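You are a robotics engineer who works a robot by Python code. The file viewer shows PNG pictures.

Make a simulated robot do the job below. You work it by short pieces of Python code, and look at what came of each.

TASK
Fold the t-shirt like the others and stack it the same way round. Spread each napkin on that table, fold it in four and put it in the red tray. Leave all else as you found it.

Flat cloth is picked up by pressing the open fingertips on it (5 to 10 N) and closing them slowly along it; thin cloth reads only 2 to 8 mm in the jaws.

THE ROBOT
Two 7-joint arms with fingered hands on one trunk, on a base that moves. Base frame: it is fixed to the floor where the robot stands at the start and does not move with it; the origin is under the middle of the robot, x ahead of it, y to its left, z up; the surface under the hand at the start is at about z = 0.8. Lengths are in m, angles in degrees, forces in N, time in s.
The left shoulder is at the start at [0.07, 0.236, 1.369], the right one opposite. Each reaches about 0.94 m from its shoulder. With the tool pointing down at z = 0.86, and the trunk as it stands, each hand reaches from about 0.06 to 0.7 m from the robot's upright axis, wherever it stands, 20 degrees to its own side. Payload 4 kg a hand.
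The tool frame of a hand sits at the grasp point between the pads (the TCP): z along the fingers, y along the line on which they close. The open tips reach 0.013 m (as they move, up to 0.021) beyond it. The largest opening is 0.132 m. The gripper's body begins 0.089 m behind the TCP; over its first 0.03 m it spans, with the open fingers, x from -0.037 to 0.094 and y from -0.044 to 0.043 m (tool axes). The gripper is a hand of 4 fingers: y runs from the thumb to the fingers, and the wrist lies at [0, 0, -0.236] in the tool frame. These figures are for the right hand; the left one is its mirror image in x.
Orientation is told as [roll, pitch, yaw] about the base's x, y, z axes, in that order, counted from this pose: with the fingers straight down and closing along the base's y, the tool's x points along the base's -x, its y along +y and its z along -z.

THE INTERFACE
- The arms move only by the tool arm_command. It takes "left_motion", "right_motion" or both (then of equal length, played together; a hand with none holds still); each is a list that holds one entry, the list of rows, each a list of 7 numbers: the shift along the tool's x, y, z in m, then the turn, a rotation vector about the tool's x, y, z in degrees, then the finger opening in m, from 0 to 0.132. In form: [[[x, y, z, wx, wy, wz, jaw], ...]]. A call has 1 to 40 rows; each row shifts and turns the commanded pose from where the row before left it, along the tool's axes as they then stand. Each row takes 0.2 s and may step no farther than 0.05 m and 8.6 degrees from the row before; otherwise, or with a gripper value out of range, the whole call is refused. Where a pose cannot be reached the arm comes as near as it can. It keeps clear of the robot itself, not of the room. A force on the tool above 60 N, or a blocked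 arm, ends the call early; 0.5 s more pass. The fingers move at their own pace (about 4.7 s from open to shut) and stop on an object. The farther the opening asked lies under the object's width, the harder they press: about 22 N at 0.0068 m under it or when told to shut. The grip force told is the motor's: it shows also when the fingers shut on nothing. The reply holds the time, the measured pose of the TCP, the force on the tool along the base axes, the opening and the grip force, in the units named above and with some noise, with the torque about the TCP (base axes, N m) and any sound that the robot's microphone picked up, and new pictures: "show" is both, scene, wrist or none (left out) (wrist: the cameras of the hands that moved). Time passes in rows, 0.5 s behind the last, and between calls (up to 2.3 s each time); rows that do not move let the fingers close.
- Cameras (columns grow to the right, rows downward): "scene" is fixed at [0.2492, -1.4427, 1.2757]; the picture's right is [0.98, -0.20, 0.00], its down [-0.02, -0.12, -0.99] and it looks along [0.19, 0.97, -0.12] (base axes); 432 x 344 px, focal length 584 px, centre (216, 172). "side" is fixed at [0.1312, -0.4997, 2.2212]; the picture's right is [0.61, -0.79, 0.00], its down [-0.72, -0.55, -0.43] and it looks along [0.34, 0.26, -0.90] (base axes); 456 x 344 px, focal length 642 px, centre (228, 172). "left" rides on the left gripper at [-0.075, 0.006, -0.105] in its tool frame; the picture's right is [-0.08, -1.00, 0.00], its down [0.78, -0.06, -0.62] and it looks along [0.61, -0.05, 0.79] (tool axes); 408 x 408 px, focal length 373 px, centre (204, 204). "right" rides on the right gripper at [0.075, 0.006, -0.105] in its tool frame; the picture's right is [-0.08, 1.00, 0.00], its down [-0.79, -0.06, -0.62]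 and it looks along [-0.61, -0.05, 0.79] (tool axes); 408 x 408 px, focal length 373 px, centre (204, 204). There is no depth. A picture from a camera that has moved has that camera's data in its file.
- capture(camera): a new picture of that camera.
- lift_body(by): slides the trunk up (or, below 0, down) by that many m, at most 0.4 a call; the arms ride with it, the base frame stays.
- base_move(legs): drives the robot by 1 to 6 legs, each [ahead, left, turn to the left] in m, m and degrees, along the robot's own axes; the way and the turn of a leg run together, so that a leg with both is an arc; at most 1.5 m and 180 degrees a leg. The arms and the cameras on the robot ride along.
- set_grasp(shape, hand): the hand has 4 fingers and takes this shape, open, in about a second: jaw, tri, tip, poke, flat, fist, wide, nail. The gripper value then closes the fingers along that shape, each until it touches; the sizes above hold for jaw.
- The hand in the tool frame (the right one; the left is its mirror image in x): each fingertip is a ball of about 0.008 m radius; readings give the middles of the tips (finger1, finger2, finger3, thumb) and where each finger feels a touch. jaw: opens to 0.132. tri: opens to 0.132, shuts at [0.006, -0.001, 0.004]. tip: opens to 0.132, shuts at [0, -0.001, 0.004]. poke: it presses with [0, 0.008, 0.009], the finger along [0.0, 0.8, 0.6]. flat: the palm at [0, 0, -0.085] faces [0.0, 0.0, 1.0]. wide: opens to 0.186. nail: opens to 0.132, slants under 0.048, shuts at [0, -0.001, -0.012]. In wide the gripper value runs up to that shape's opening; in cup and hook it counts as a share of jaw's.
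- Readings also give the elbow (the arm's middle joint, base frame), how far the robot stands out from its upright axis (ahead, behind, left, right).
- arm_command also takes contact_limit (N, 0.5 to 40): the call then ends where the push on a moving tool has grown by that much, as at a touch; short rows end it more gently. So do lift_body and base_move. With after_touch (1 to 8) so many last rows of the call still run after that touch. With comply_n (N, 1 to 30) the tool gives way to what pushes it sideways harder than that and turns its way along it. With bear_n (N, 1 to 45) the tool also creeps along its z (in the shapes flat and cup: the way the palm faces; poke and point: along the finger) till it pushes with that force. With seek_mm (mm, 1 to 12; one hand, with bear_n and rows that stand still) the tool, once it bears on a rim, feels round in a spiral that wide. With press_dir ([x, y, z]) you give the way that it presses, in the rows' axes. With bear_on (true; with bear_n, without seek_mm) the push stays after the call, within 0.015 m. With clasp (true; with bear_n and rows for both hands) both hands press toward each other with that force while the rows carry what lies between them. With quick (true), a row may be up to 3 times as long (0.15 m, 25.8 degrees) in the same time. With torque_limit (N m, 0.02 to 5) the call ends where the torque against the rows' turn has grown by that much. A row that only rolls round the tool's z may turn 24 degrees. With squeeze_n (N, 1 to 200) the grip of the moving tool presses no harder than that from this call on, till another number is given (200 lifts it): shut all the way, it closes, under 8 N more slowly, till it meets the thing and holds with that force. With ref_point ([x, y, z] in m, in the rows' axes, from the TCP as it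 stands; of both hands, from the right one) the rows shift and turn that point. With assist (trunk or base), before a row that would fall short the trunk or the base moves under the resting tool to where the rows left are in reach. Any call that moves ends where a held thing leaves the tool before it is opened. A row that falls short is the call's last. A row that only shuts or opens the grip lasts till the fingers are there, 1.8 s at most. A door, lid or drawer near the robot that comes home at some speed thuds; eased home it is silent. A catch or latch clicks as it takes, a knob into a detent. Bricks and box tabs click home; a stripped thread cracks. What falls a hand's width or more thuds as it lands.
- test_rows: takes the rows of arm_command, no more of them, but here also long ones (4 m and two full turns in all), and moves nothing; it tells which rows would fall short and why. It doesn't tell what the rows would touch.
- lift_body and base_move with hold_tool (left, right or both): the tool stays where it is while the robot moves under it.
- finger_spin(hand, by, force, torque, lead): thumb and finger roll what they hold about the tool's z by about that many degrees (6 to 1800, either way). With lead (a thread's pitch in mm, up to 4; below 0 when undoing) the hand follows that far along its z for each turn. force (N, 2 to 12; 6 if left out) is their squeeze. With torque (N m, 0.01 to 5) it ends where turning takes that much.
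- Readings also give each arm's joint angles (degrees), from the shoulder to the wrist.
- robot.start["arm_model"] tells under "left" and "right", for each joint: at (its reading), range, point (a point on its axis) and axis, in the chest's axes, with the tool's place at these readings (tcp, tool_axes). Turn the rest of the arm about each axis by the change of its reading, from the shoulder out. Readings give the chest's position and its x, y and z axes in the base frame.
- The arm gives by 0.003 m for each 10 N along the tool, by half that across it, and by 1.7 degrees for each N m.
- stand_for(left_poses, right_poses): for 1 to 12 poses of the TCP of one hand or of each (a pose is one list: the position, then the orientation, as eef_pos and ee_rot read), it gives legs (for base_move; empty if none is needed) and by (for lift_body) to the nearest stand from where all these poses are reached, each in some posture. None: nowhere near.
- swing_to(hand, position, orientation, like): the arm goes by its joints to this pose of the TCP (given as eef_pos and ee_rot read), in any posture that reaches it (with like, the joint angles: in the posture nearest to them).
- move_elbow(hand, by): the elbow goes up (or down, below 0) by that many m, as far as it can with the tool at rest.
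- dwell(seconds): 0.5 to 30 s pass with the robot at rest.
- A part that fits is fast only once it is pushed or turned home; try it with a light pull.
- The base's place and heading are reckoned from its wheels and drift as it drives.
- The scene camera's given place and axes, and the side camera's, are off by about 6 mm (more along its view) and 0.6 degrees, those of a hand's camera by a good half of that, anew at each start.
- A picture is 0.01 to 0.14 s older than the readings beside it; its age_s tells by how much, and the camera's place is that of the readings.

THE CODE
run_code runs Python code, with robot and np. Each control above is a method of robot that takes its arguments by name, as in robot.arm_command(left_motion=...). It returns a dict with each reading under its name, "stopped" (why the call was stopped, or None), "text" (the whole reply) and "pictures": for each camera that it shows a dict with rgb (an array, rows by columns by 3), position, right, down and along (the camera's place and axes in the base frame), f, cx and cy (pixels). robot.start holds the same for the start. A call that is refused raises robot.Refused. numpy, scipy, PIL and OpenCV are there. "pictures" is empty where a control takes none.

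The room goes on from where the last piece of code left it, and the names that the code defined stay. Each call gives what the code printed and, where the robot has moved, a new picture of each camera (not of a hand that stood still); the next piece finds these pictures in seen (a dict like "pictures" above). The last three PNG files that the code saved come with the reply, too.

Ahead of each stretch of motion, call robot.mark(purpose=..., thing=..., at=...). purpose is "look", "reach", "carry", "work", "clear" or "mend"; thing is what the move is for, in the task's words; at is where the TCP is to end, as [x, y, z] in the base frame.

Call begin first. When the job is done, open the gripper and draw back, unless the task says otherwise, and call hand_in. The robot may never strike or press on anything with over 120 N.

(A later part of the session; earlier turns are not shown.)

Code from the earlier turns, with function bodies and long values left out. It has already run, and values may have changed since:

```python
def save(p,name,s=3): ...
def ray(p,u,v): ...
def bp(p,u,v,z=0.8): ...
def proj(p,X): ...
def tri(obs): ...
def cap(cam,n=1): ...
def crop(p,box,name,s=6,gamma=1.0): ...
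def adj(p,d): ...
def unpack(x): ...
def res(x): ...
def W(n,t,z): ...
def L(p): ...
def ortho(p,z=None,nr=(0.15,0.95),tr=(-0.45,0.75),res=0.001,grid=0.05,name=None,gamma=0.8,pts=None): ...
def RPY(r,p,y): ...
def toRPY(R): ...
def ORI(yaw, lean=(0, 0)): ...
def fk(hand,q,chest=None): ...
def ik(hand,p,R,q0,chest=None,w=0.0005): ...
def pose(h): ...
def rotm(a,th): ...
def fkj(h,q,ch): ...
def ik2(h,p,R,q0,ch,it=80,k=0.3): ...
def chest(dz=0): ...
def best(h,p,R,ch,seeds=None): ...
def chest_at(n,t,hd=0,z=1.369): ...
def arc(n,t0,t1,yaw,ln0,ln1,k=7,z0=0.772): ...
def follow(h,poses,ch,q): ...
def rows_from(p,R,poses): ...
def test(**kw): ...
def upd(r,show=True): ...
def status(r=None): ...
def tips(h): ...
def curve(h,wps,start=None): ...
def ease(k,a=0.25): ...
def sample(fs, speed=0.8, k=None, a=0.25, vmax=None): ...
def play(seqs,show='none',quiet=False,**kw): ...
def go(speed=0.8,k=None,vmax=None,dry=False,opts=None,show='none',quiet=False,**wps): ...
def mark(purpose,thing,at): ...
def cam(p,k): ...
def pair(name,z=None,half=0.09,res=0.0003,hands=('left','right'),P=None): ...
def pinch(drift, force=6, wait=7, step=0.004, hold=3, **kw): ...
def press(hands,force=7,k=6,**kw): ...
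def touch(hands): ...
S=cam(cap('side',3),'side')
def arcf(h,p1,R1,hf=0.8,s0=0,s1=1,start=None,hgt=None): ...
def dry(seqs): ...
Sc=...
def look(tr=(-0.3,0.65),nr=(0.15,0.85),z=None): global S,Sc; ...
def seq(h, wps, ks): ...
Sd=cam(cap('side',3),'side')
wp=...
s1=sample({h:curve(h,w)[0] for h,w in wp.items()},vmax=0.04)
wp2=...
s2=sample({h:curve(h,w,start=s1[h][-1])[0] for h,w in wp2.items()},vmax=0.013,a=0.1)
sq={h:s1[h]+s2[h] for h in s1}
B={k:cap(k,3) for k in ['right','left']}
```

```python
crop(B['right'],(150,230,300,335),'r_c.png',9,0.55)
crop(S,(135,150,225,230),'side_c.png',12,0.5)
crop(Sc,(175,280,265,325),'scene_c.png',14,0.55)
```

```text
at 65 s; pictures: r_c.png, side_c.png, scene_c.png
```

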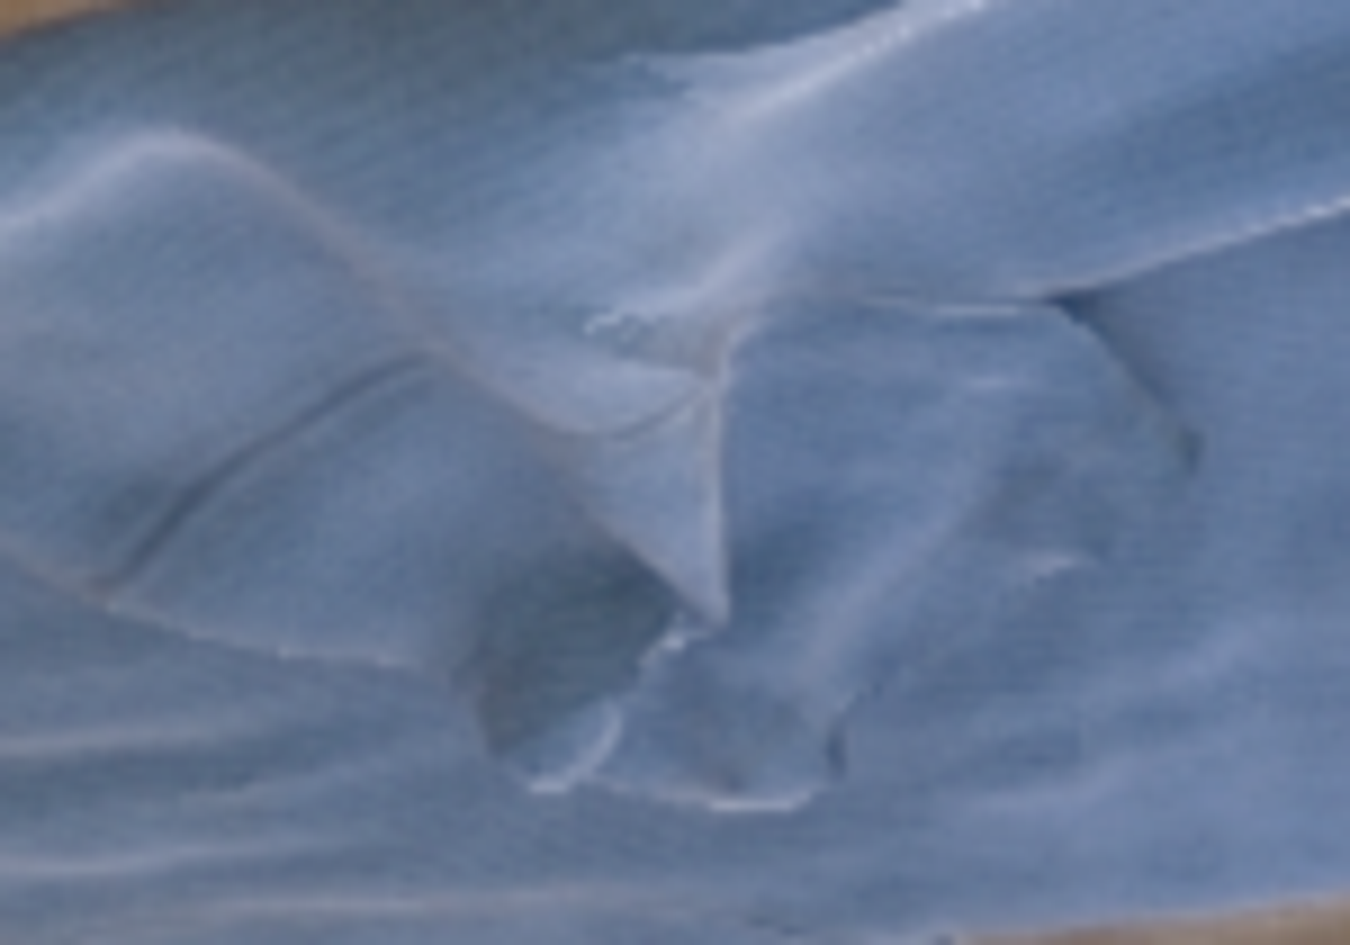

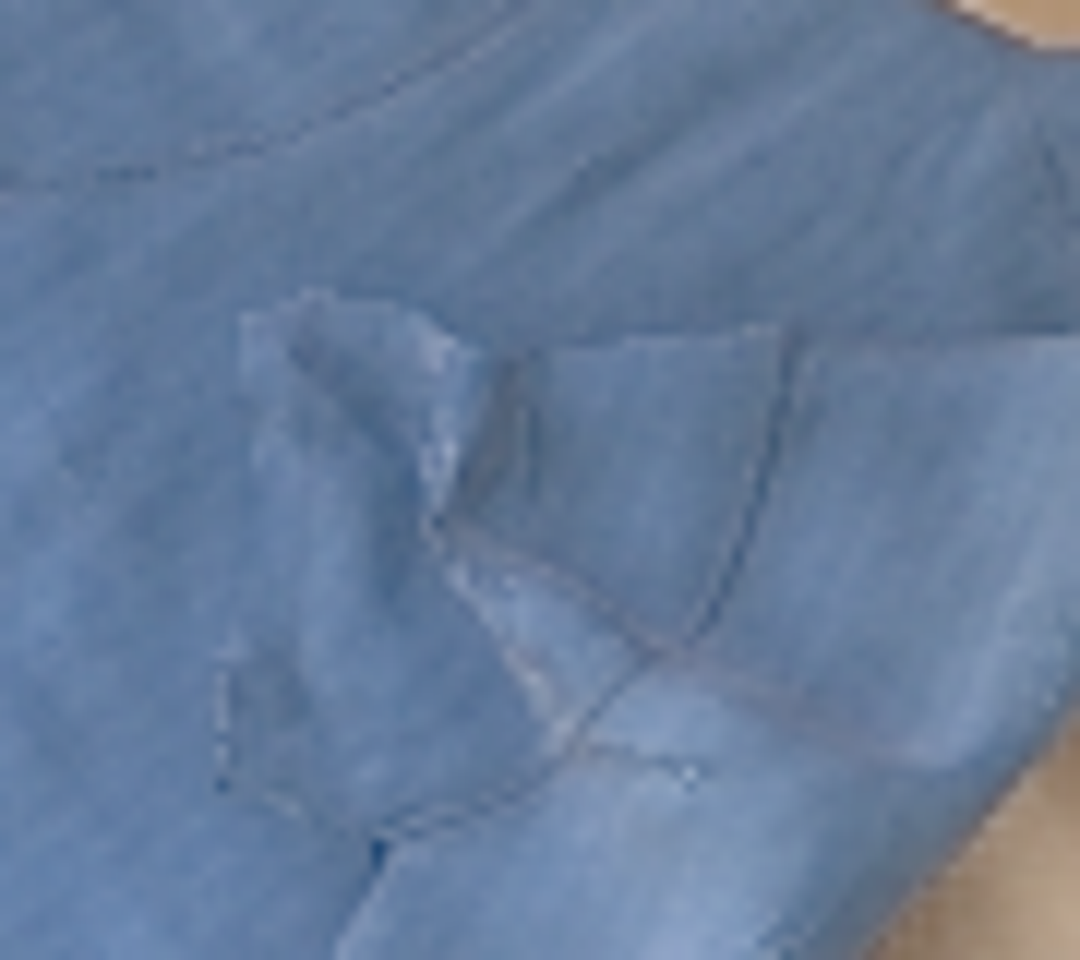

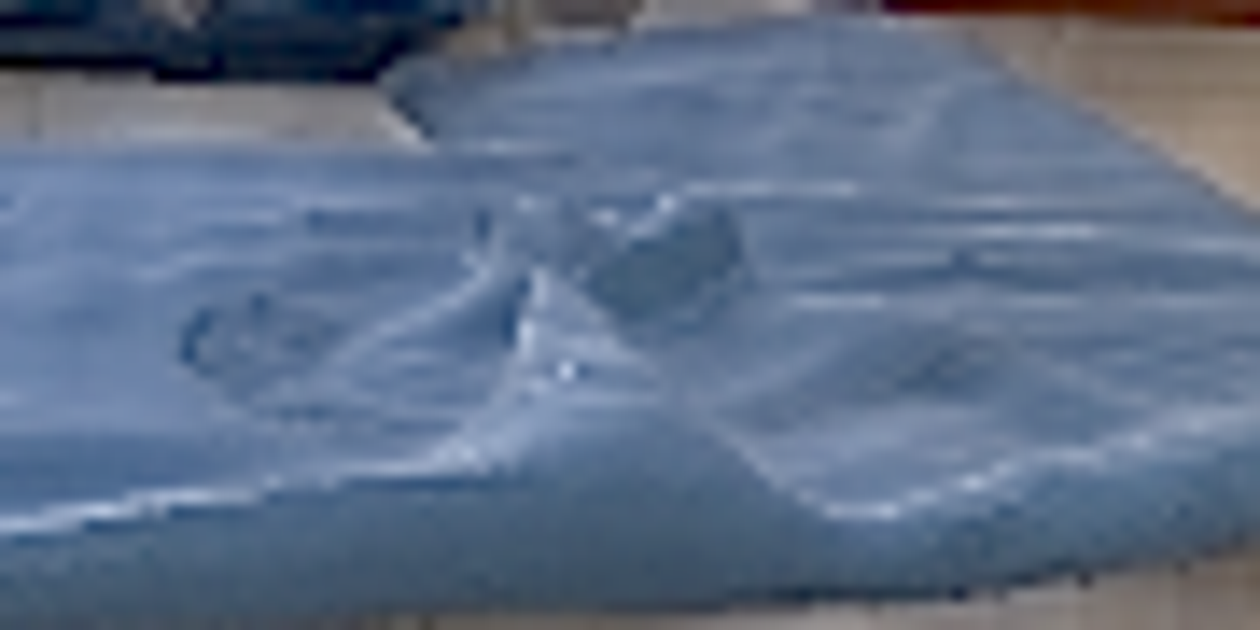

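```python
Rr=B['right']
def t3(r_,s_,c_=None):
    o=[(Rr,150+r_[0]/9,230+r_[1]/9),(S,135+s_[0]/12,150+s_[1]/12)]+([(Sc,175+c_[0]/14,280+c_[1]/14)] if c_ else [])
    x,e=tri(o);return L(x).round(4),[a.tolist() for a in e]
print('peak',t3((720,620),(437,525),(540,272)))
print('tip ridge',t3((545,785),(470,360),(690,205)))
print('seam',t3((715,385),(565,755)))
print('shoulder',t3((105,600),(795,335)))
print('armpit',t3((1060,298),(378,845)))
print('tip',t3((790,803),(255,320)))
print('low',t3((1195,455),(222,785)))
```

```text
peak (array([0.5202, 0.1439, 0.7802]), [[0.4, -2.0], [-0.1, -0.3], [0.2, -0.7]])
tip ridge (array([0.5456, 0.1683, 0.7873]), [[0.8, -3.6], [0.1, -0.6], [0.2, -1.3]])
seam (array([0.5162, 0.0851, 0.7859]), [[3.2, -1.2], [1.1, -1.1]])
shoulder (array([0.6041, 0.1365, 0.7791]), [[0.3, -0.1], [0.1, -0.0]])
armpit (array([0.4742, 0.0963, 0.7684]), [[0.3, -0.2], [0.1, -0.1]])
tip (array([0.5136, 0.2043, 0.7771]), [[-1.2, 0.4], [-0.5, 0.5]])
low (array([0.4555, 0.1234, 0.7745]), [[0.9, -0.4], [0.3, -0.4]])
at 65 s; pictures: none, as the robot has not moved
```

```python
wp={'right':[(W(0.53,0.08,0.88),ORI(90,(0,-5)),0.05),(W(0.531,0.155,0.82),ORI(88,(0,-5)),0.05),(W(0.531,0.158,0.783),ORI(88,(0,-5)),0.05)]}
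sq=sample({h:curve(h,w)[0] for h,w in wp.items()},vmax=0.04)
p,R,j=sq['right'][-1]
sq['right']+= [(p,R,j*(1-(i+1)/10)) for i in range(10)]+[(p,R,0)]*2
if dry(sq):
    mark('mend','t-shirt',p);r=play(sq)
    crop(cap('right',2),(60,40,380,300),'r_c.png',4,0.6)
```

```text
26 every row is in reach
right 
left ntz [0.3587 0.3019 0.9496] rpy [-0.4, 5.4, 72.7] F [0.4, 0.7, 0.1] w 0.0396 gf 0.0 q [110, 42, -124, 123, -61, 5, -30]
right ntz [0.5311 0.1582 0.7825] rpy [0.0, -4.9, 70.9] F [0.4, -0.1, 0.4] w 0.0116 gf 21.6 q [79, 7, -112, 70, -59, -2, -7]
clock 71.3 base [0.0021, -0.0009, -0.2] chest z 1.2987
at 71 s; pictures: scene, right, side, r_c.png
```

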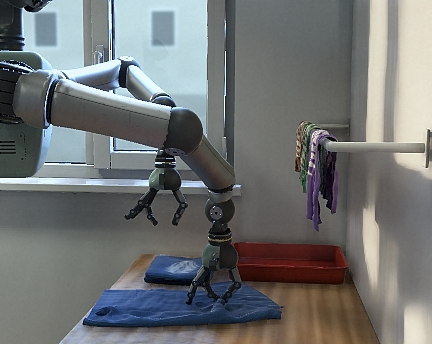

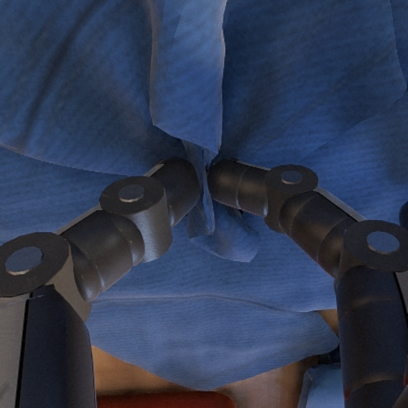

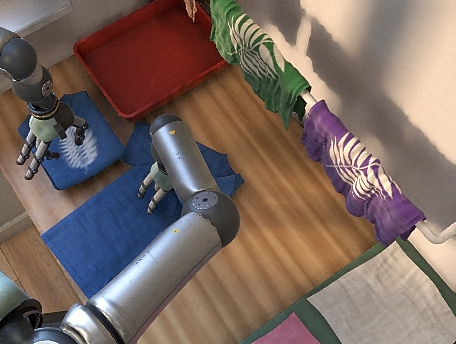

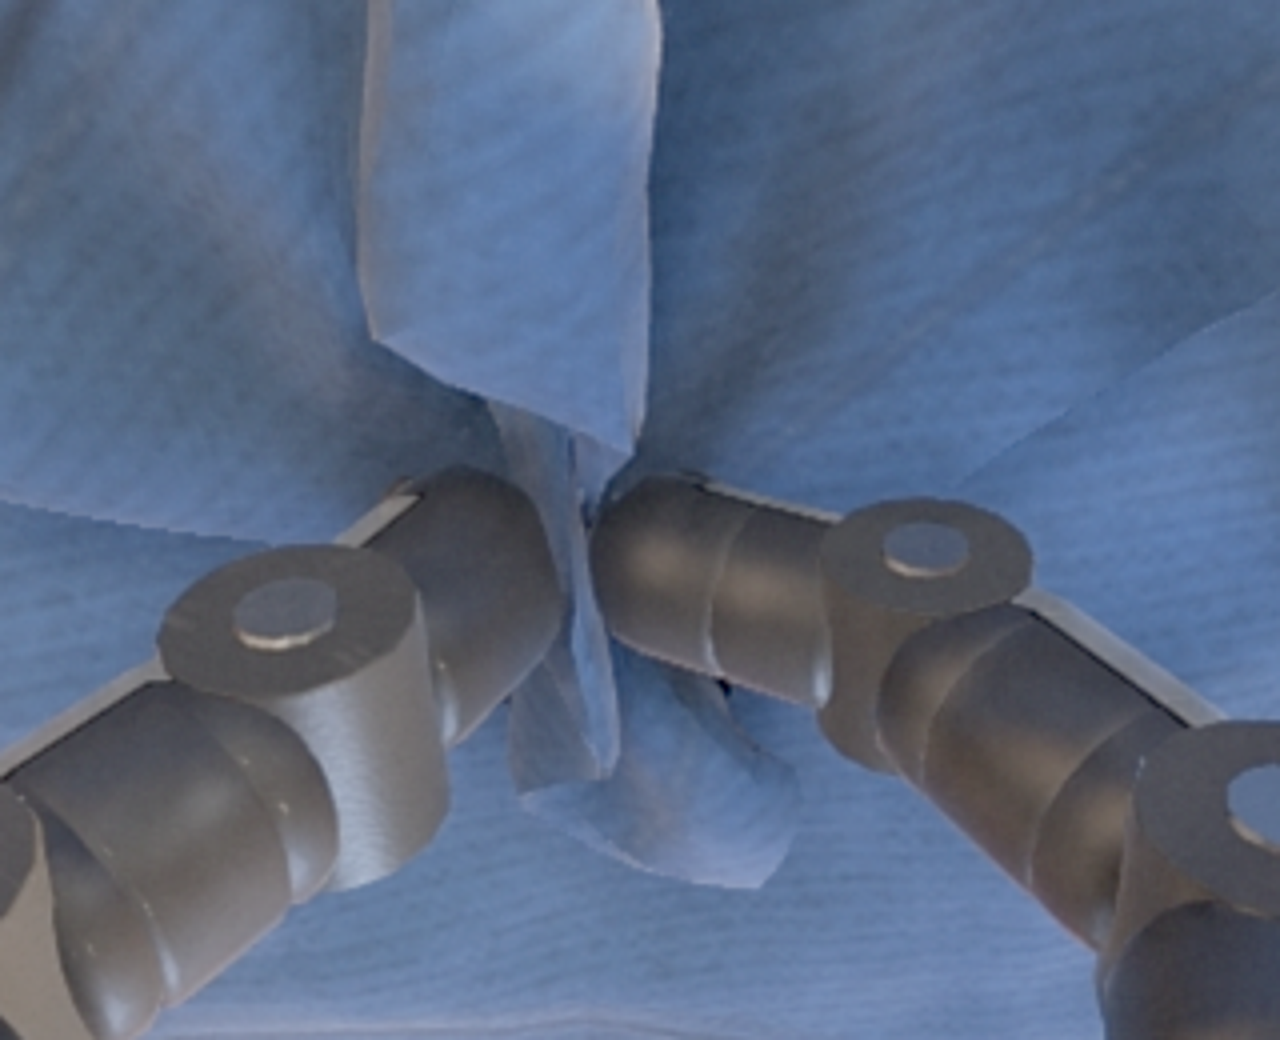

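```python
wp={'right':[(W(0.55,0.125,0.83),ORI(90,(0,-15)),0),(W(0.58,0.03,0.882),ORI(93,(0,-32)),0),(W(0.595,-0.04,0.878),ORI(95,(0,-42)),0),(W(0.597,-0.085,0.85),ORI(95,(0,-48)),0)]}
sq=sample({h:curve(h,w)[0] for h,w in wp.items()},vmax=0.022)
if dry(sq):
    mark('mend','t-shirt',wp['right'][-1][0]);r=play(sq);look()
```

```text
18 every row is in reach
right 
left ntz [0.3591 0.3    0.9497] rpy [-0.4, 5.3, 72.7] F [0.5, 0.5, -0.1] w 0.0396 gf 0.0 q [111, 42, -125, 123, -60, 5, -30]
right ntz [ 0.5968 -0.0856  0.8493] rpy [-5.5, -47.7, 80.1] F [1.9, -0.6, -0.7] w 0.0099 gf 22.3 q [73, 64, -110, 89, -21, 28, -46]
clock 76.0 base [0.0021, -0.0009, -0.2] chest z 1.2987
at 76 s; pictures: scene, right, side, o_side.png, scene_c.png
```

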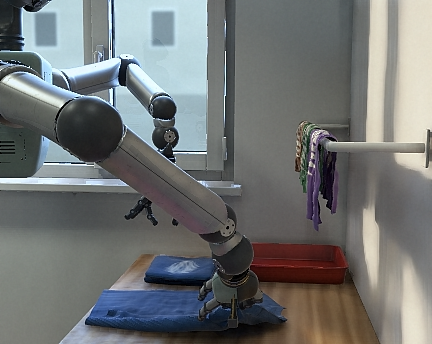

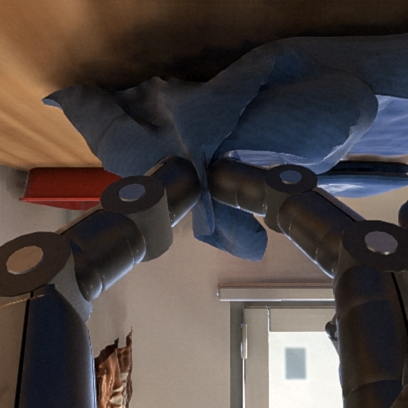

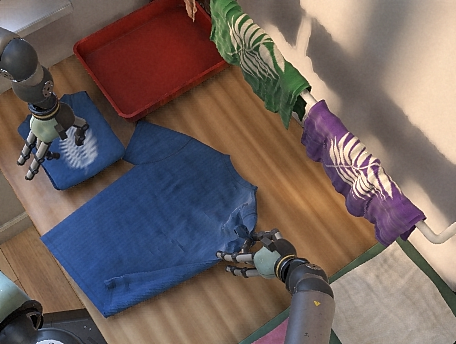

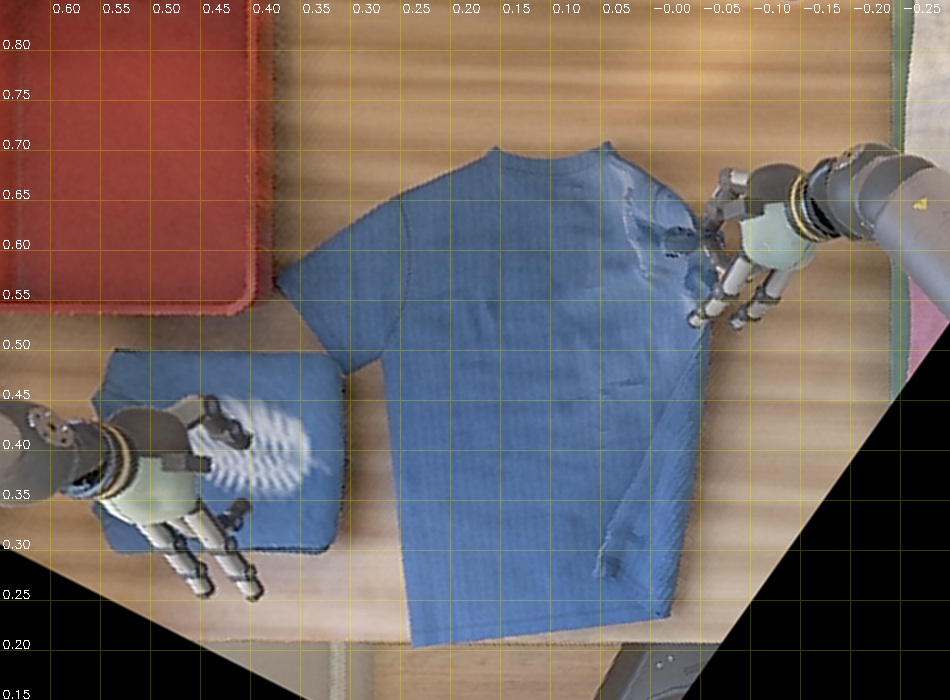

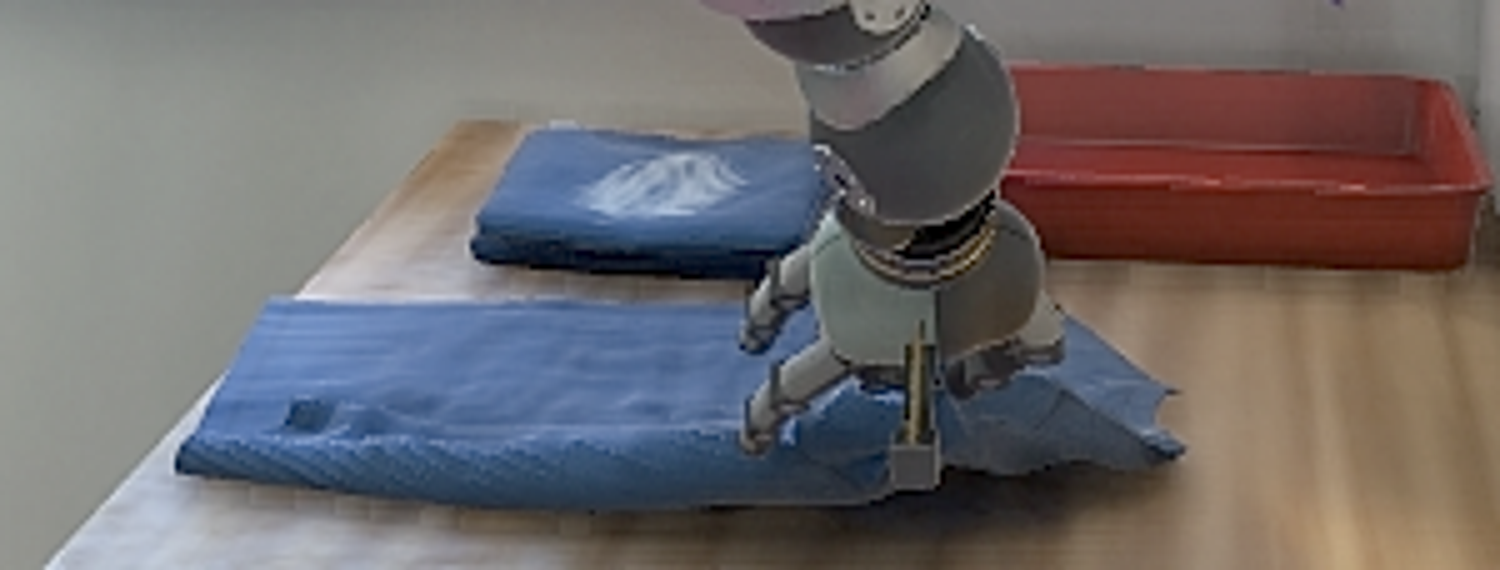

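```python
wp={'right':[(W(0.594,-0.10,0.825),ORI(95,(0,-36)),0),(W(0.595,-0.035,0.84),ORI(94,(0,-24)),0),(W(0.597,0.035,0.835),ORI(93,(0,-14)),0),(W(0.598,0.078,0.812),ORI(92,(0,-8)),0),(W(0.598,0.09,0.795),ORI(92,(0,-5)),0)]}
sq=sample({h:curve(h,w)[0] for h,w in wp.items()},vmax=0.02)
if dry(sq):
    mark('work','t-shirt',wp['right'][-1][0]);r=play(sq);look()
```

```text
21 every row is in reach
right 
left ntz [0.359  0.3013 0.9497] rpy [-0.4, 5.3, 72.7] F [0.3, 0.8, 0.0] w 0.0396 gf 0.0 q [112, 42, -125, 123, -60, 5, -30]
right ntz [0.5982 0.0902 0.7963] rpy [0.1, -5.1, 74.7] F [0.1, 0.1, 0.2] w 0.0099 gf 22.1 q [82, 15, -115, 68, -58, 5, -19]
clock 81.2 base [0.0021, -0.0009, -0.2] chest z 1.2985
at 81 s; pictures: scene, right, side, o_side.png, scene_c.png
```

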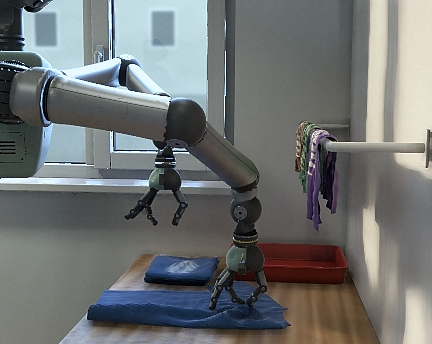

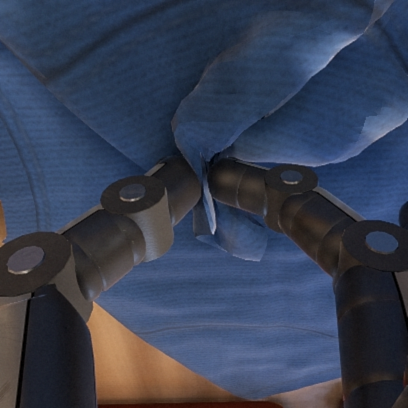

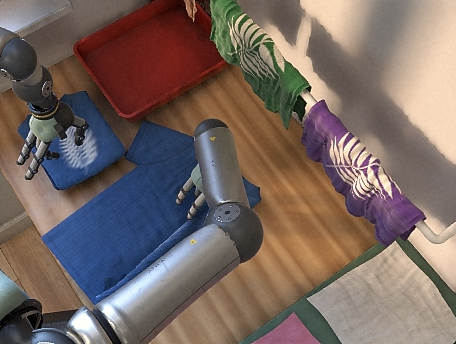

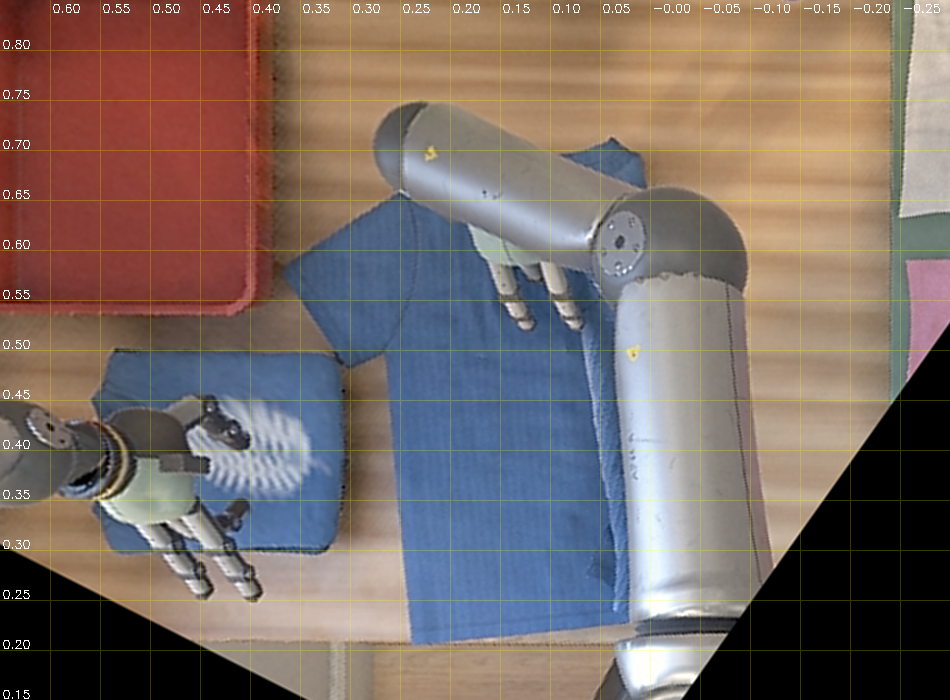

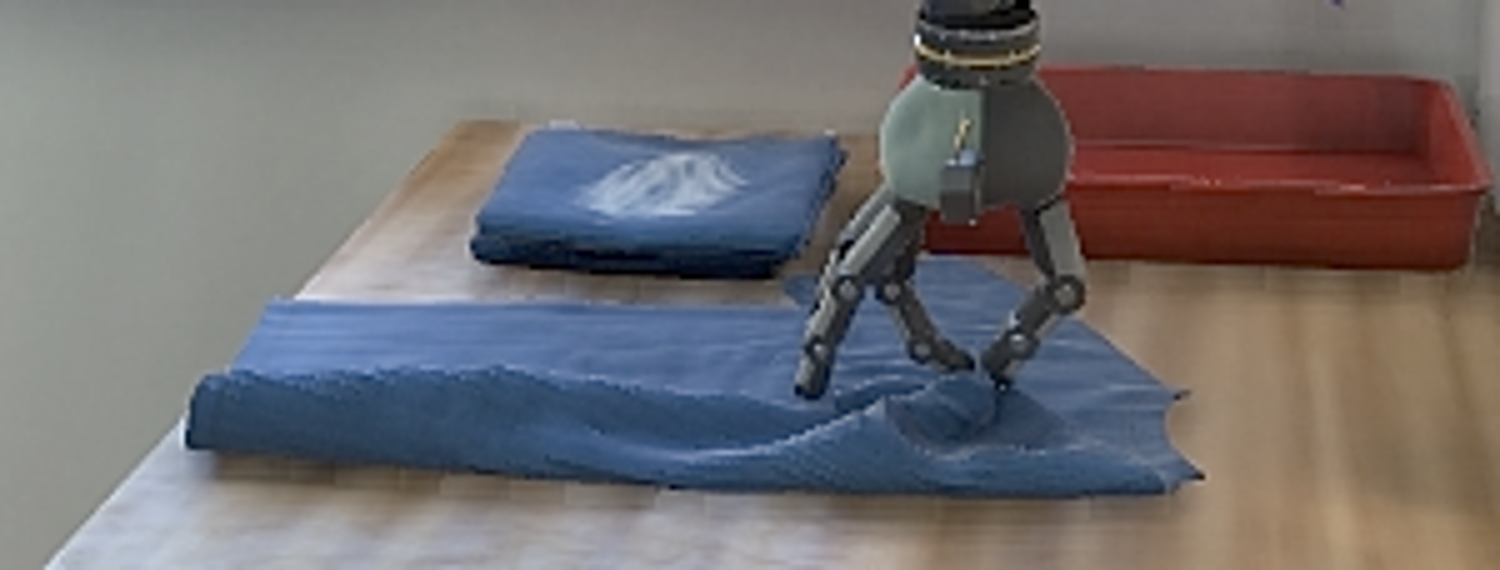

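```python
B={k:cap(k,4) for k in ['right','left']}
crop(B['left'],(40,170,340,320),'l_c.png',5,0.5)
crop(S,(70,220,200,330),'side_c.png',9,0.5)
crop(B['right'],(100,0,408,200),'r_c.png',4,0.55)
```

```text
at 81 s; pictures: l_c.png, side_c.png, r_c.png
```

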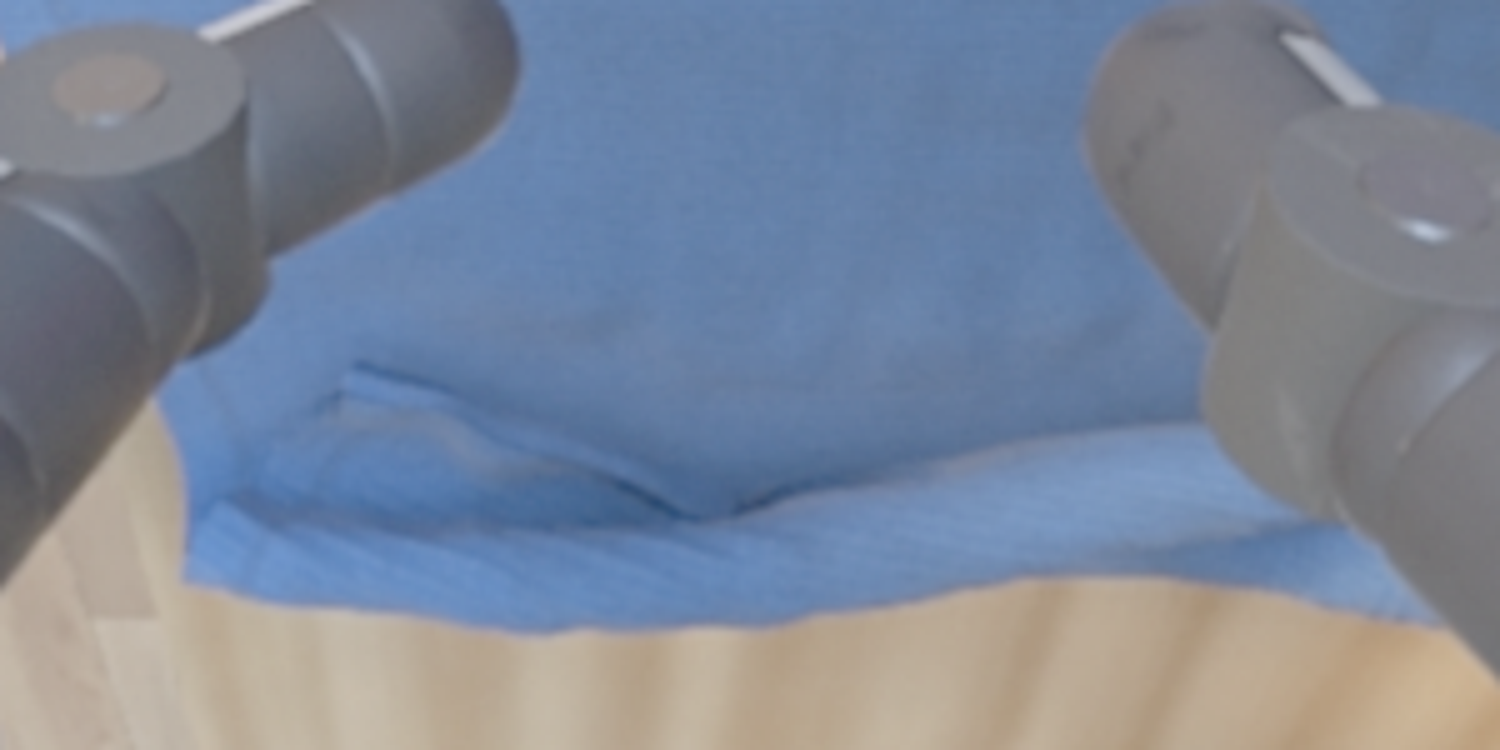

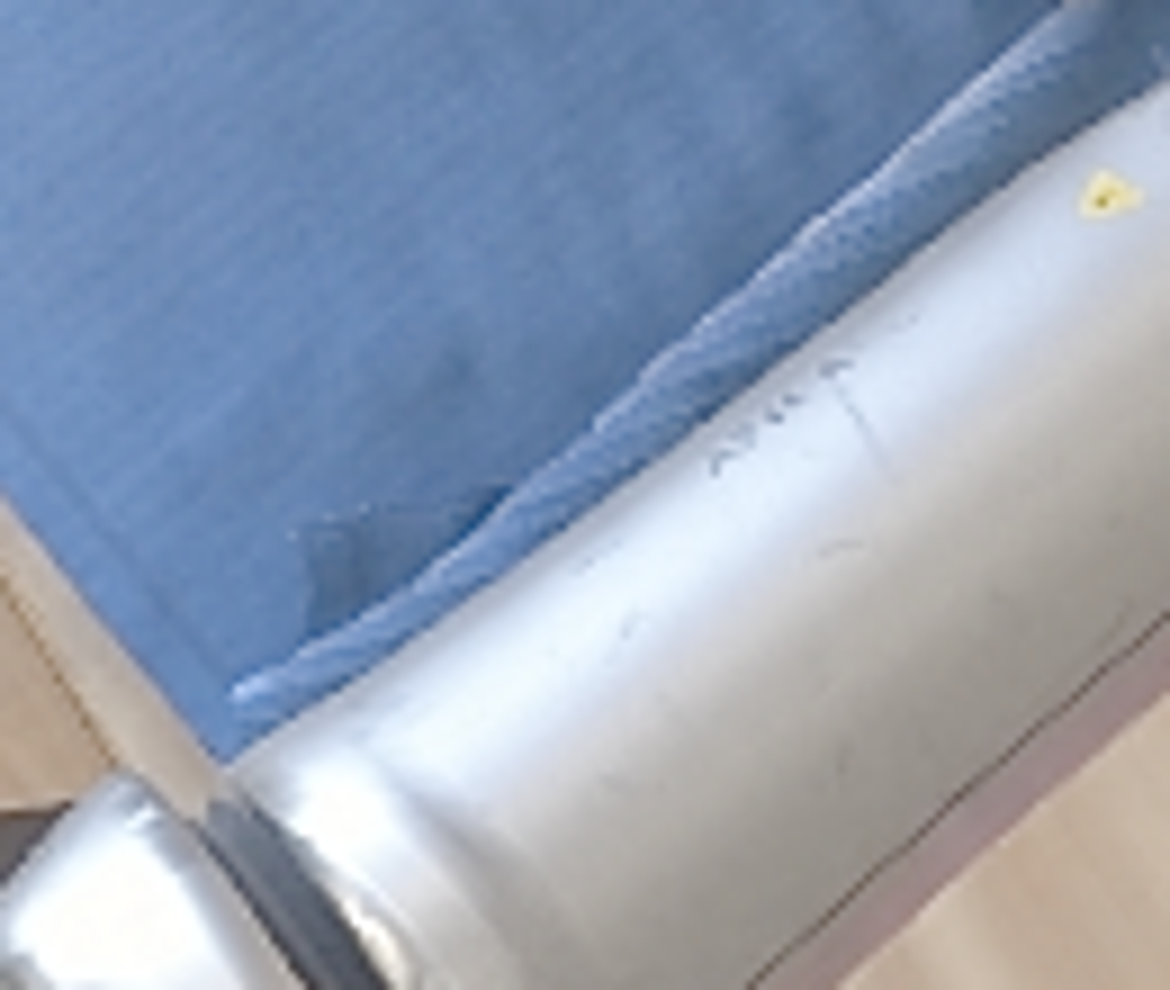

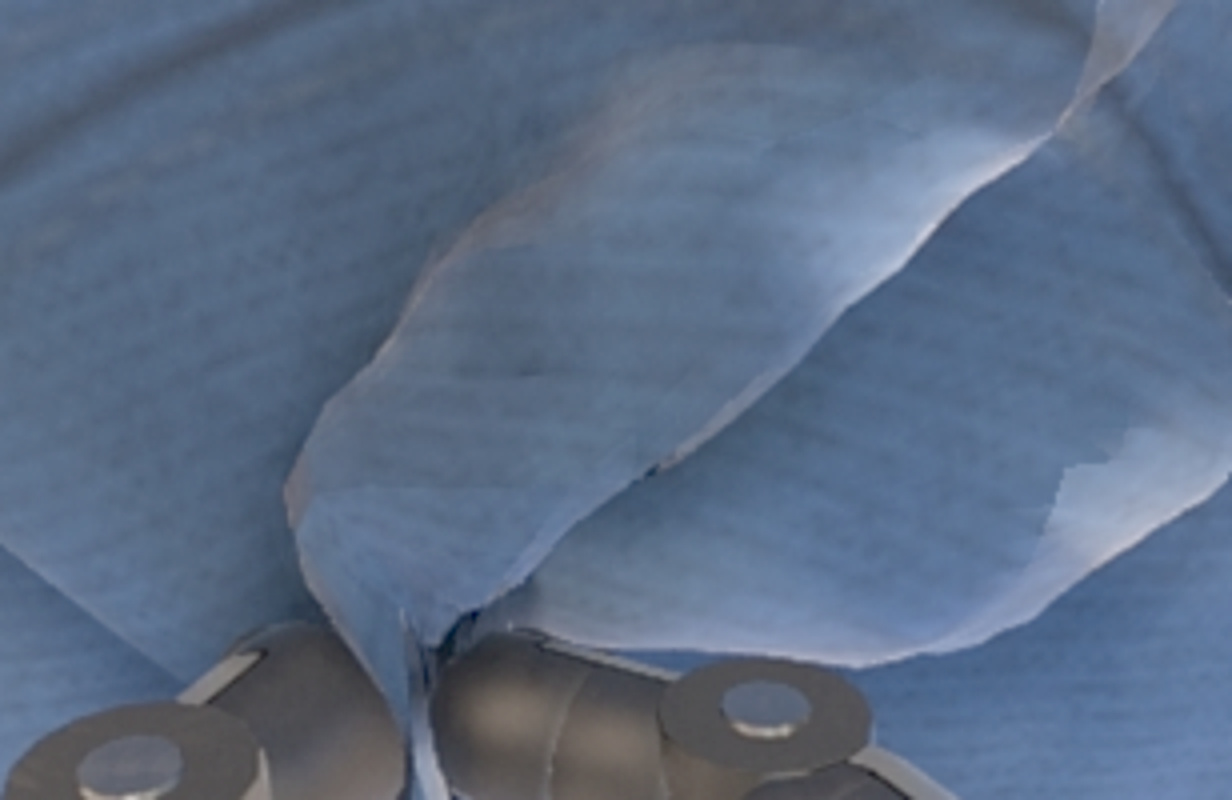

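```python
Lf=B['left']
for nm,o in {'hem end top':[(Lf,40+188/5,170+580/5),(Sc,50+205/5,230+376/5)],'mid':[(Lf,40+530/5,170+632/5),(Sc,50+345/5,230+374/5)],'b':[(Lf,40+780/5,170+624/5),(Sc,50+490/5,230+369/5)],
  'inner lip':[(Lf,40+222/5,170+500/5),(S,70+235/9,220+692/9)],'corner':[(Lf,40+355/5,170+368/5),(S,70+298/9,220+530/9)]}.items():
    x,e=tri(o);print(nm,L(x),e)
for u,v in[(195,447),(400,460),(650,485),(900,494),(1160,494)]:print(L(bp(Sc,50+u/5,230+v/5,0.763)).round(3))
```

```text
hem end top [0.2364 0.0119 0.799 ] [array([ 2.3, -1.1]), array([-1. , -0.6])]
mid [0.3113 0.0019 0.8048] [array([-1.2,  0.4]), array([0.6, 0.2])]
b [0.3737 0.0144 0.8064] [array([ 2.7, -0.5]), array([-1.3, -0.2])]
inner lip [0.2408 0.0262 0.7882] [array([-0.3, -0.1]), array([ 0.2, -0. ])]
corner [0.2734 0.0583 0.7741] [array([1.3, 0.1]), array([-0.6,  0.3])]
[0.234 0.01  0.763]
[0.335 0.005 0.763]
[ 0.458 -0.012  0.763]
[ 0.574 -0.009  0.763]
[0.693 0.005 0.763]
at 81 s; pictures: none, as the robot has not moved
```

```python
wp={'left':[(W(0.29,0.08,0.88),ORI(160,(0,12)),0.042),(W(0.263,0.018,0.83),ORI(180,(0,10)),0.042),(W(0.262,0.015,0.793),ORI(180,(0,10)),0.042)],
    'right':[(W(0.582,0.098,0.793),ORI(92,(0,-5)),0)]}
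sq=sample({h:curve(h,w)[0] for h,w in wp.items()},vmax=0.04)
p,R,j=sq['left'][-1]
sq['left']+= [(p,R,j*(1-(i+1)/8)) for i in range(8)]+[(p,R,0)]*2;sq['right']+=[sq['right'][-1]]*10
if dry(sq):
    mark('mend','t-shirt',p);r=play(sq);look()
```

```text
27 every row is in reach
left 
left ntz [0.2628 0.0139 0.7921] rpy [9.7, -0.2, 162.8] F [0.6, 0.7, 0.1] w 0.0073 gf 21.5 q [76, 1, -118, 114, -58, -24, 90]
right ntz [0.5823 0.0983 0.7924] rpy [-0.3, -5.2, 74.7] F [0.2, 0.0, 0.0] w 0.0099 gf 21.8 q [82, 15, -114, 70, -57, 2, -17]
clock 89.3 base [0.0021, -0.0009, -0.2] chest z 1.299
at 89 s; pictures: scene, right, left, side, o_side.png, scene_c.png
```

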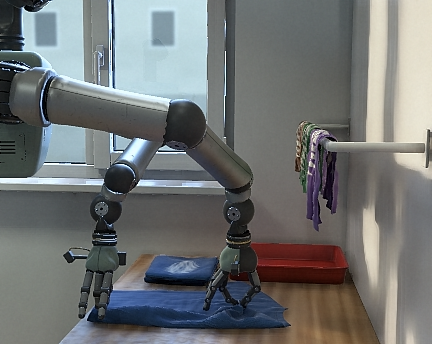

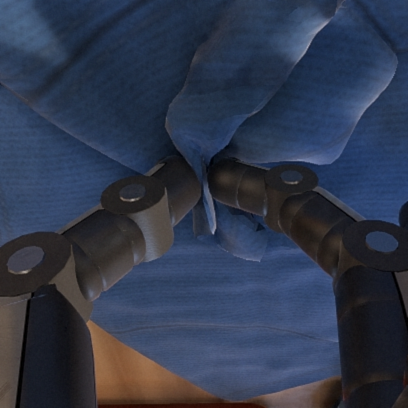

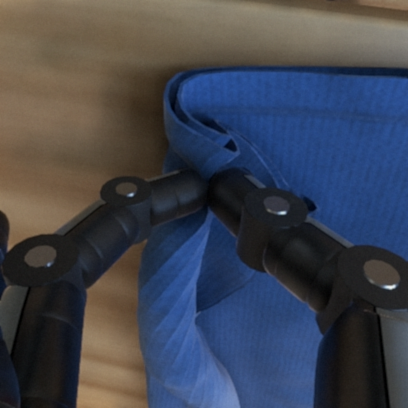

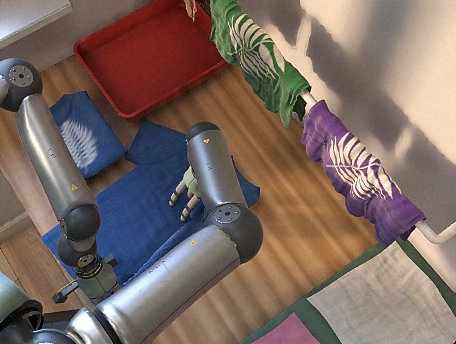

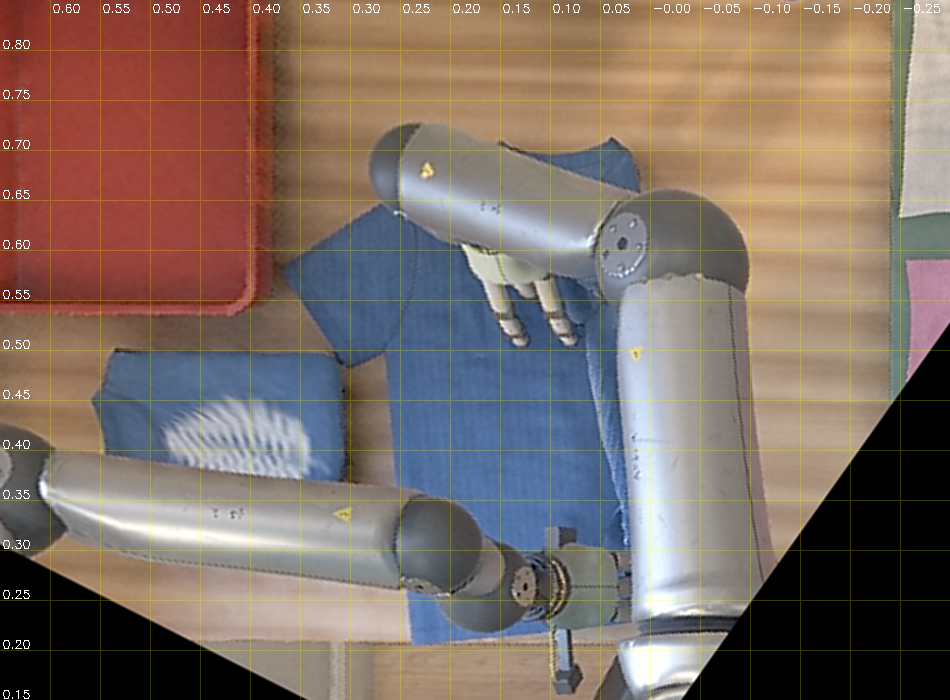

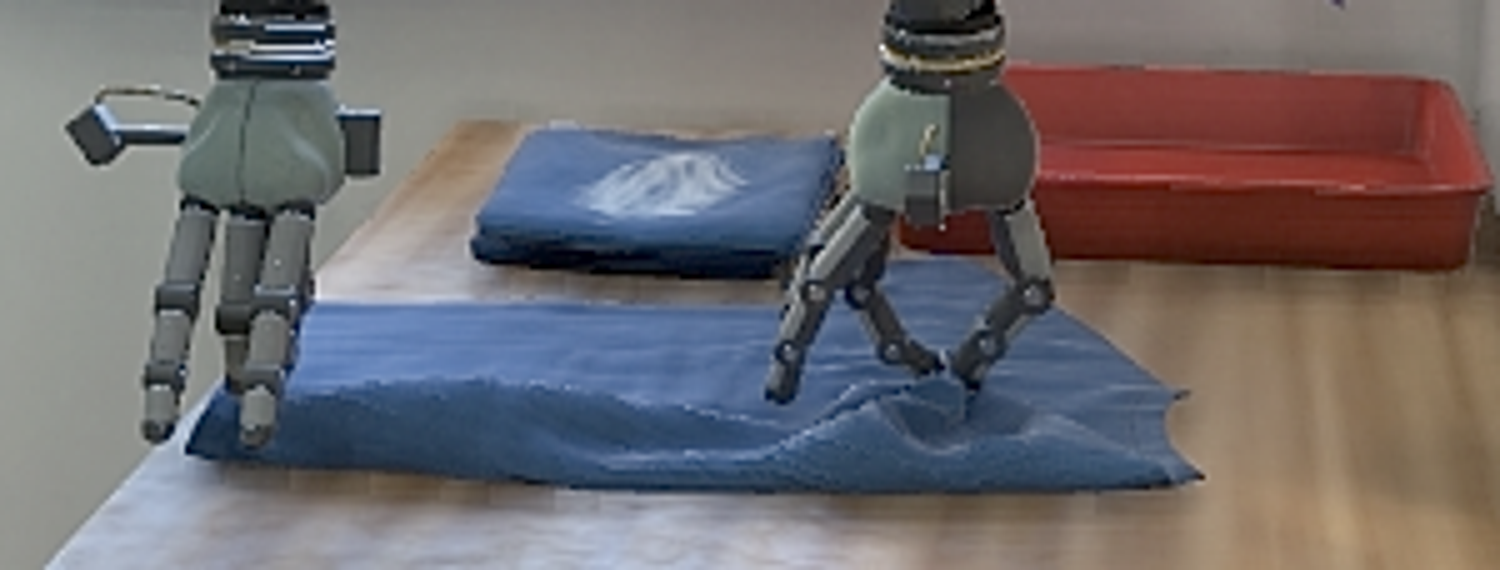

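```python
crop(cap('left',4),(120,40,360,330),'l_c.png',4,0.5)
```

```text
at 89 s; pictures: l_c.png
```

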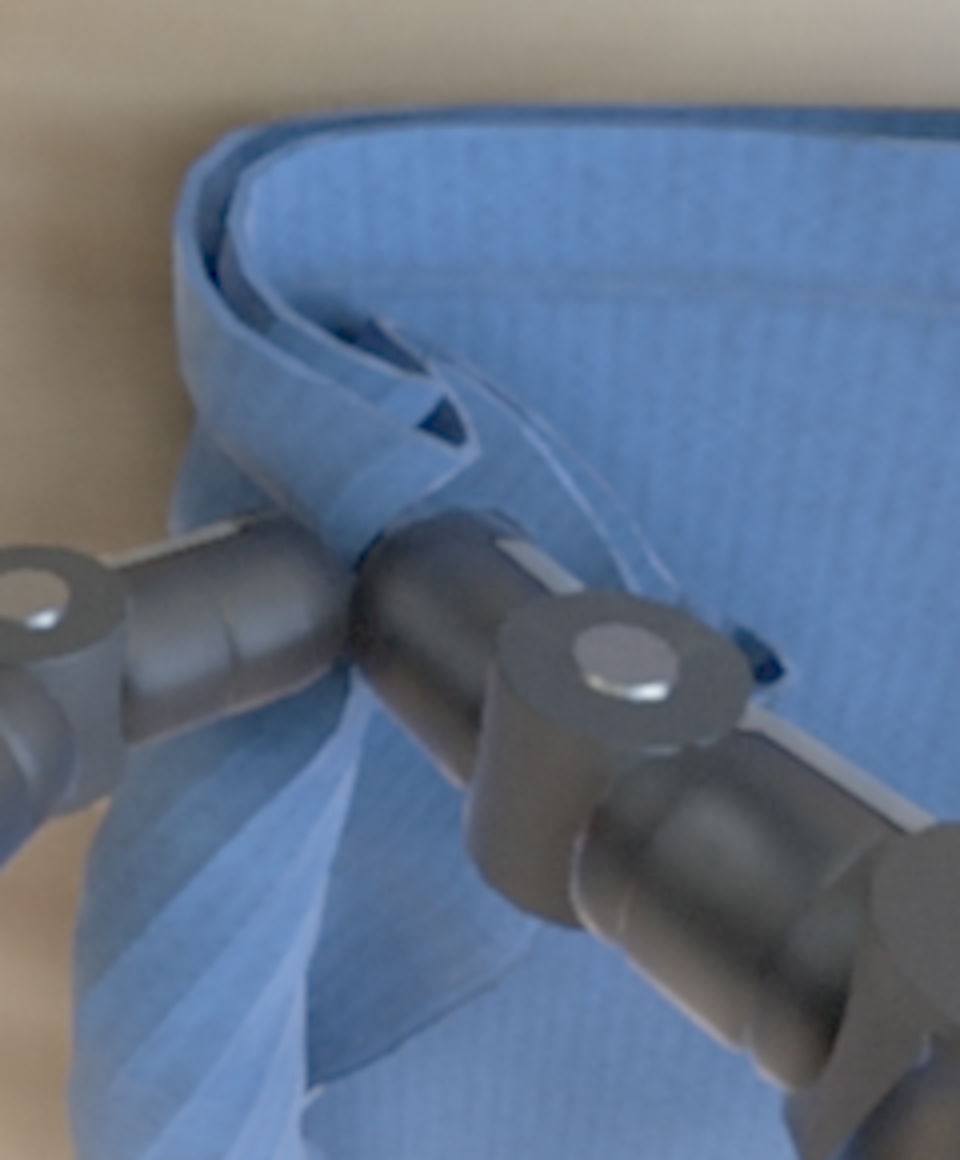

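```python
wp={'left':[(W(0.260,-0.012,0.794),ORI(182,(0,4)),0),(W(0.256,-0.036,0.782),ORI(184,(0,-2)),0)]}
sq=sample({h:curve(h,w)[0] for h,w in wp.items()},vmax=0.012)
if dry(sq):
    mark('mend','t-shirt',wp['left'][-1][0]);r=play(sq);look()
```

```text
6 every row is in reach
left 
left ntz [ 0.2558 -0.0358  0.782 ] rpy [-1.8, 0.1, 167.1] F [0.4, 0.4, 0.1] w 0.0073 gf 21.9 q [74, -18, -118, 99, -72, -19, 106]
right ntz [0.5824 0.0983 0.7923] rpy [-0.3, -5.2, 74.7] F [0.3, 0.0, 0.1] w 0.0099 gf 22.4 q [82, 14, -114, 70, -57, 2, -17]
clock 91.1 base [0.0021, -0.0009, -0.2] chest z 1.2993
at 91 s; pictures: scene, left, side, o_side.png, scene_c.png
```

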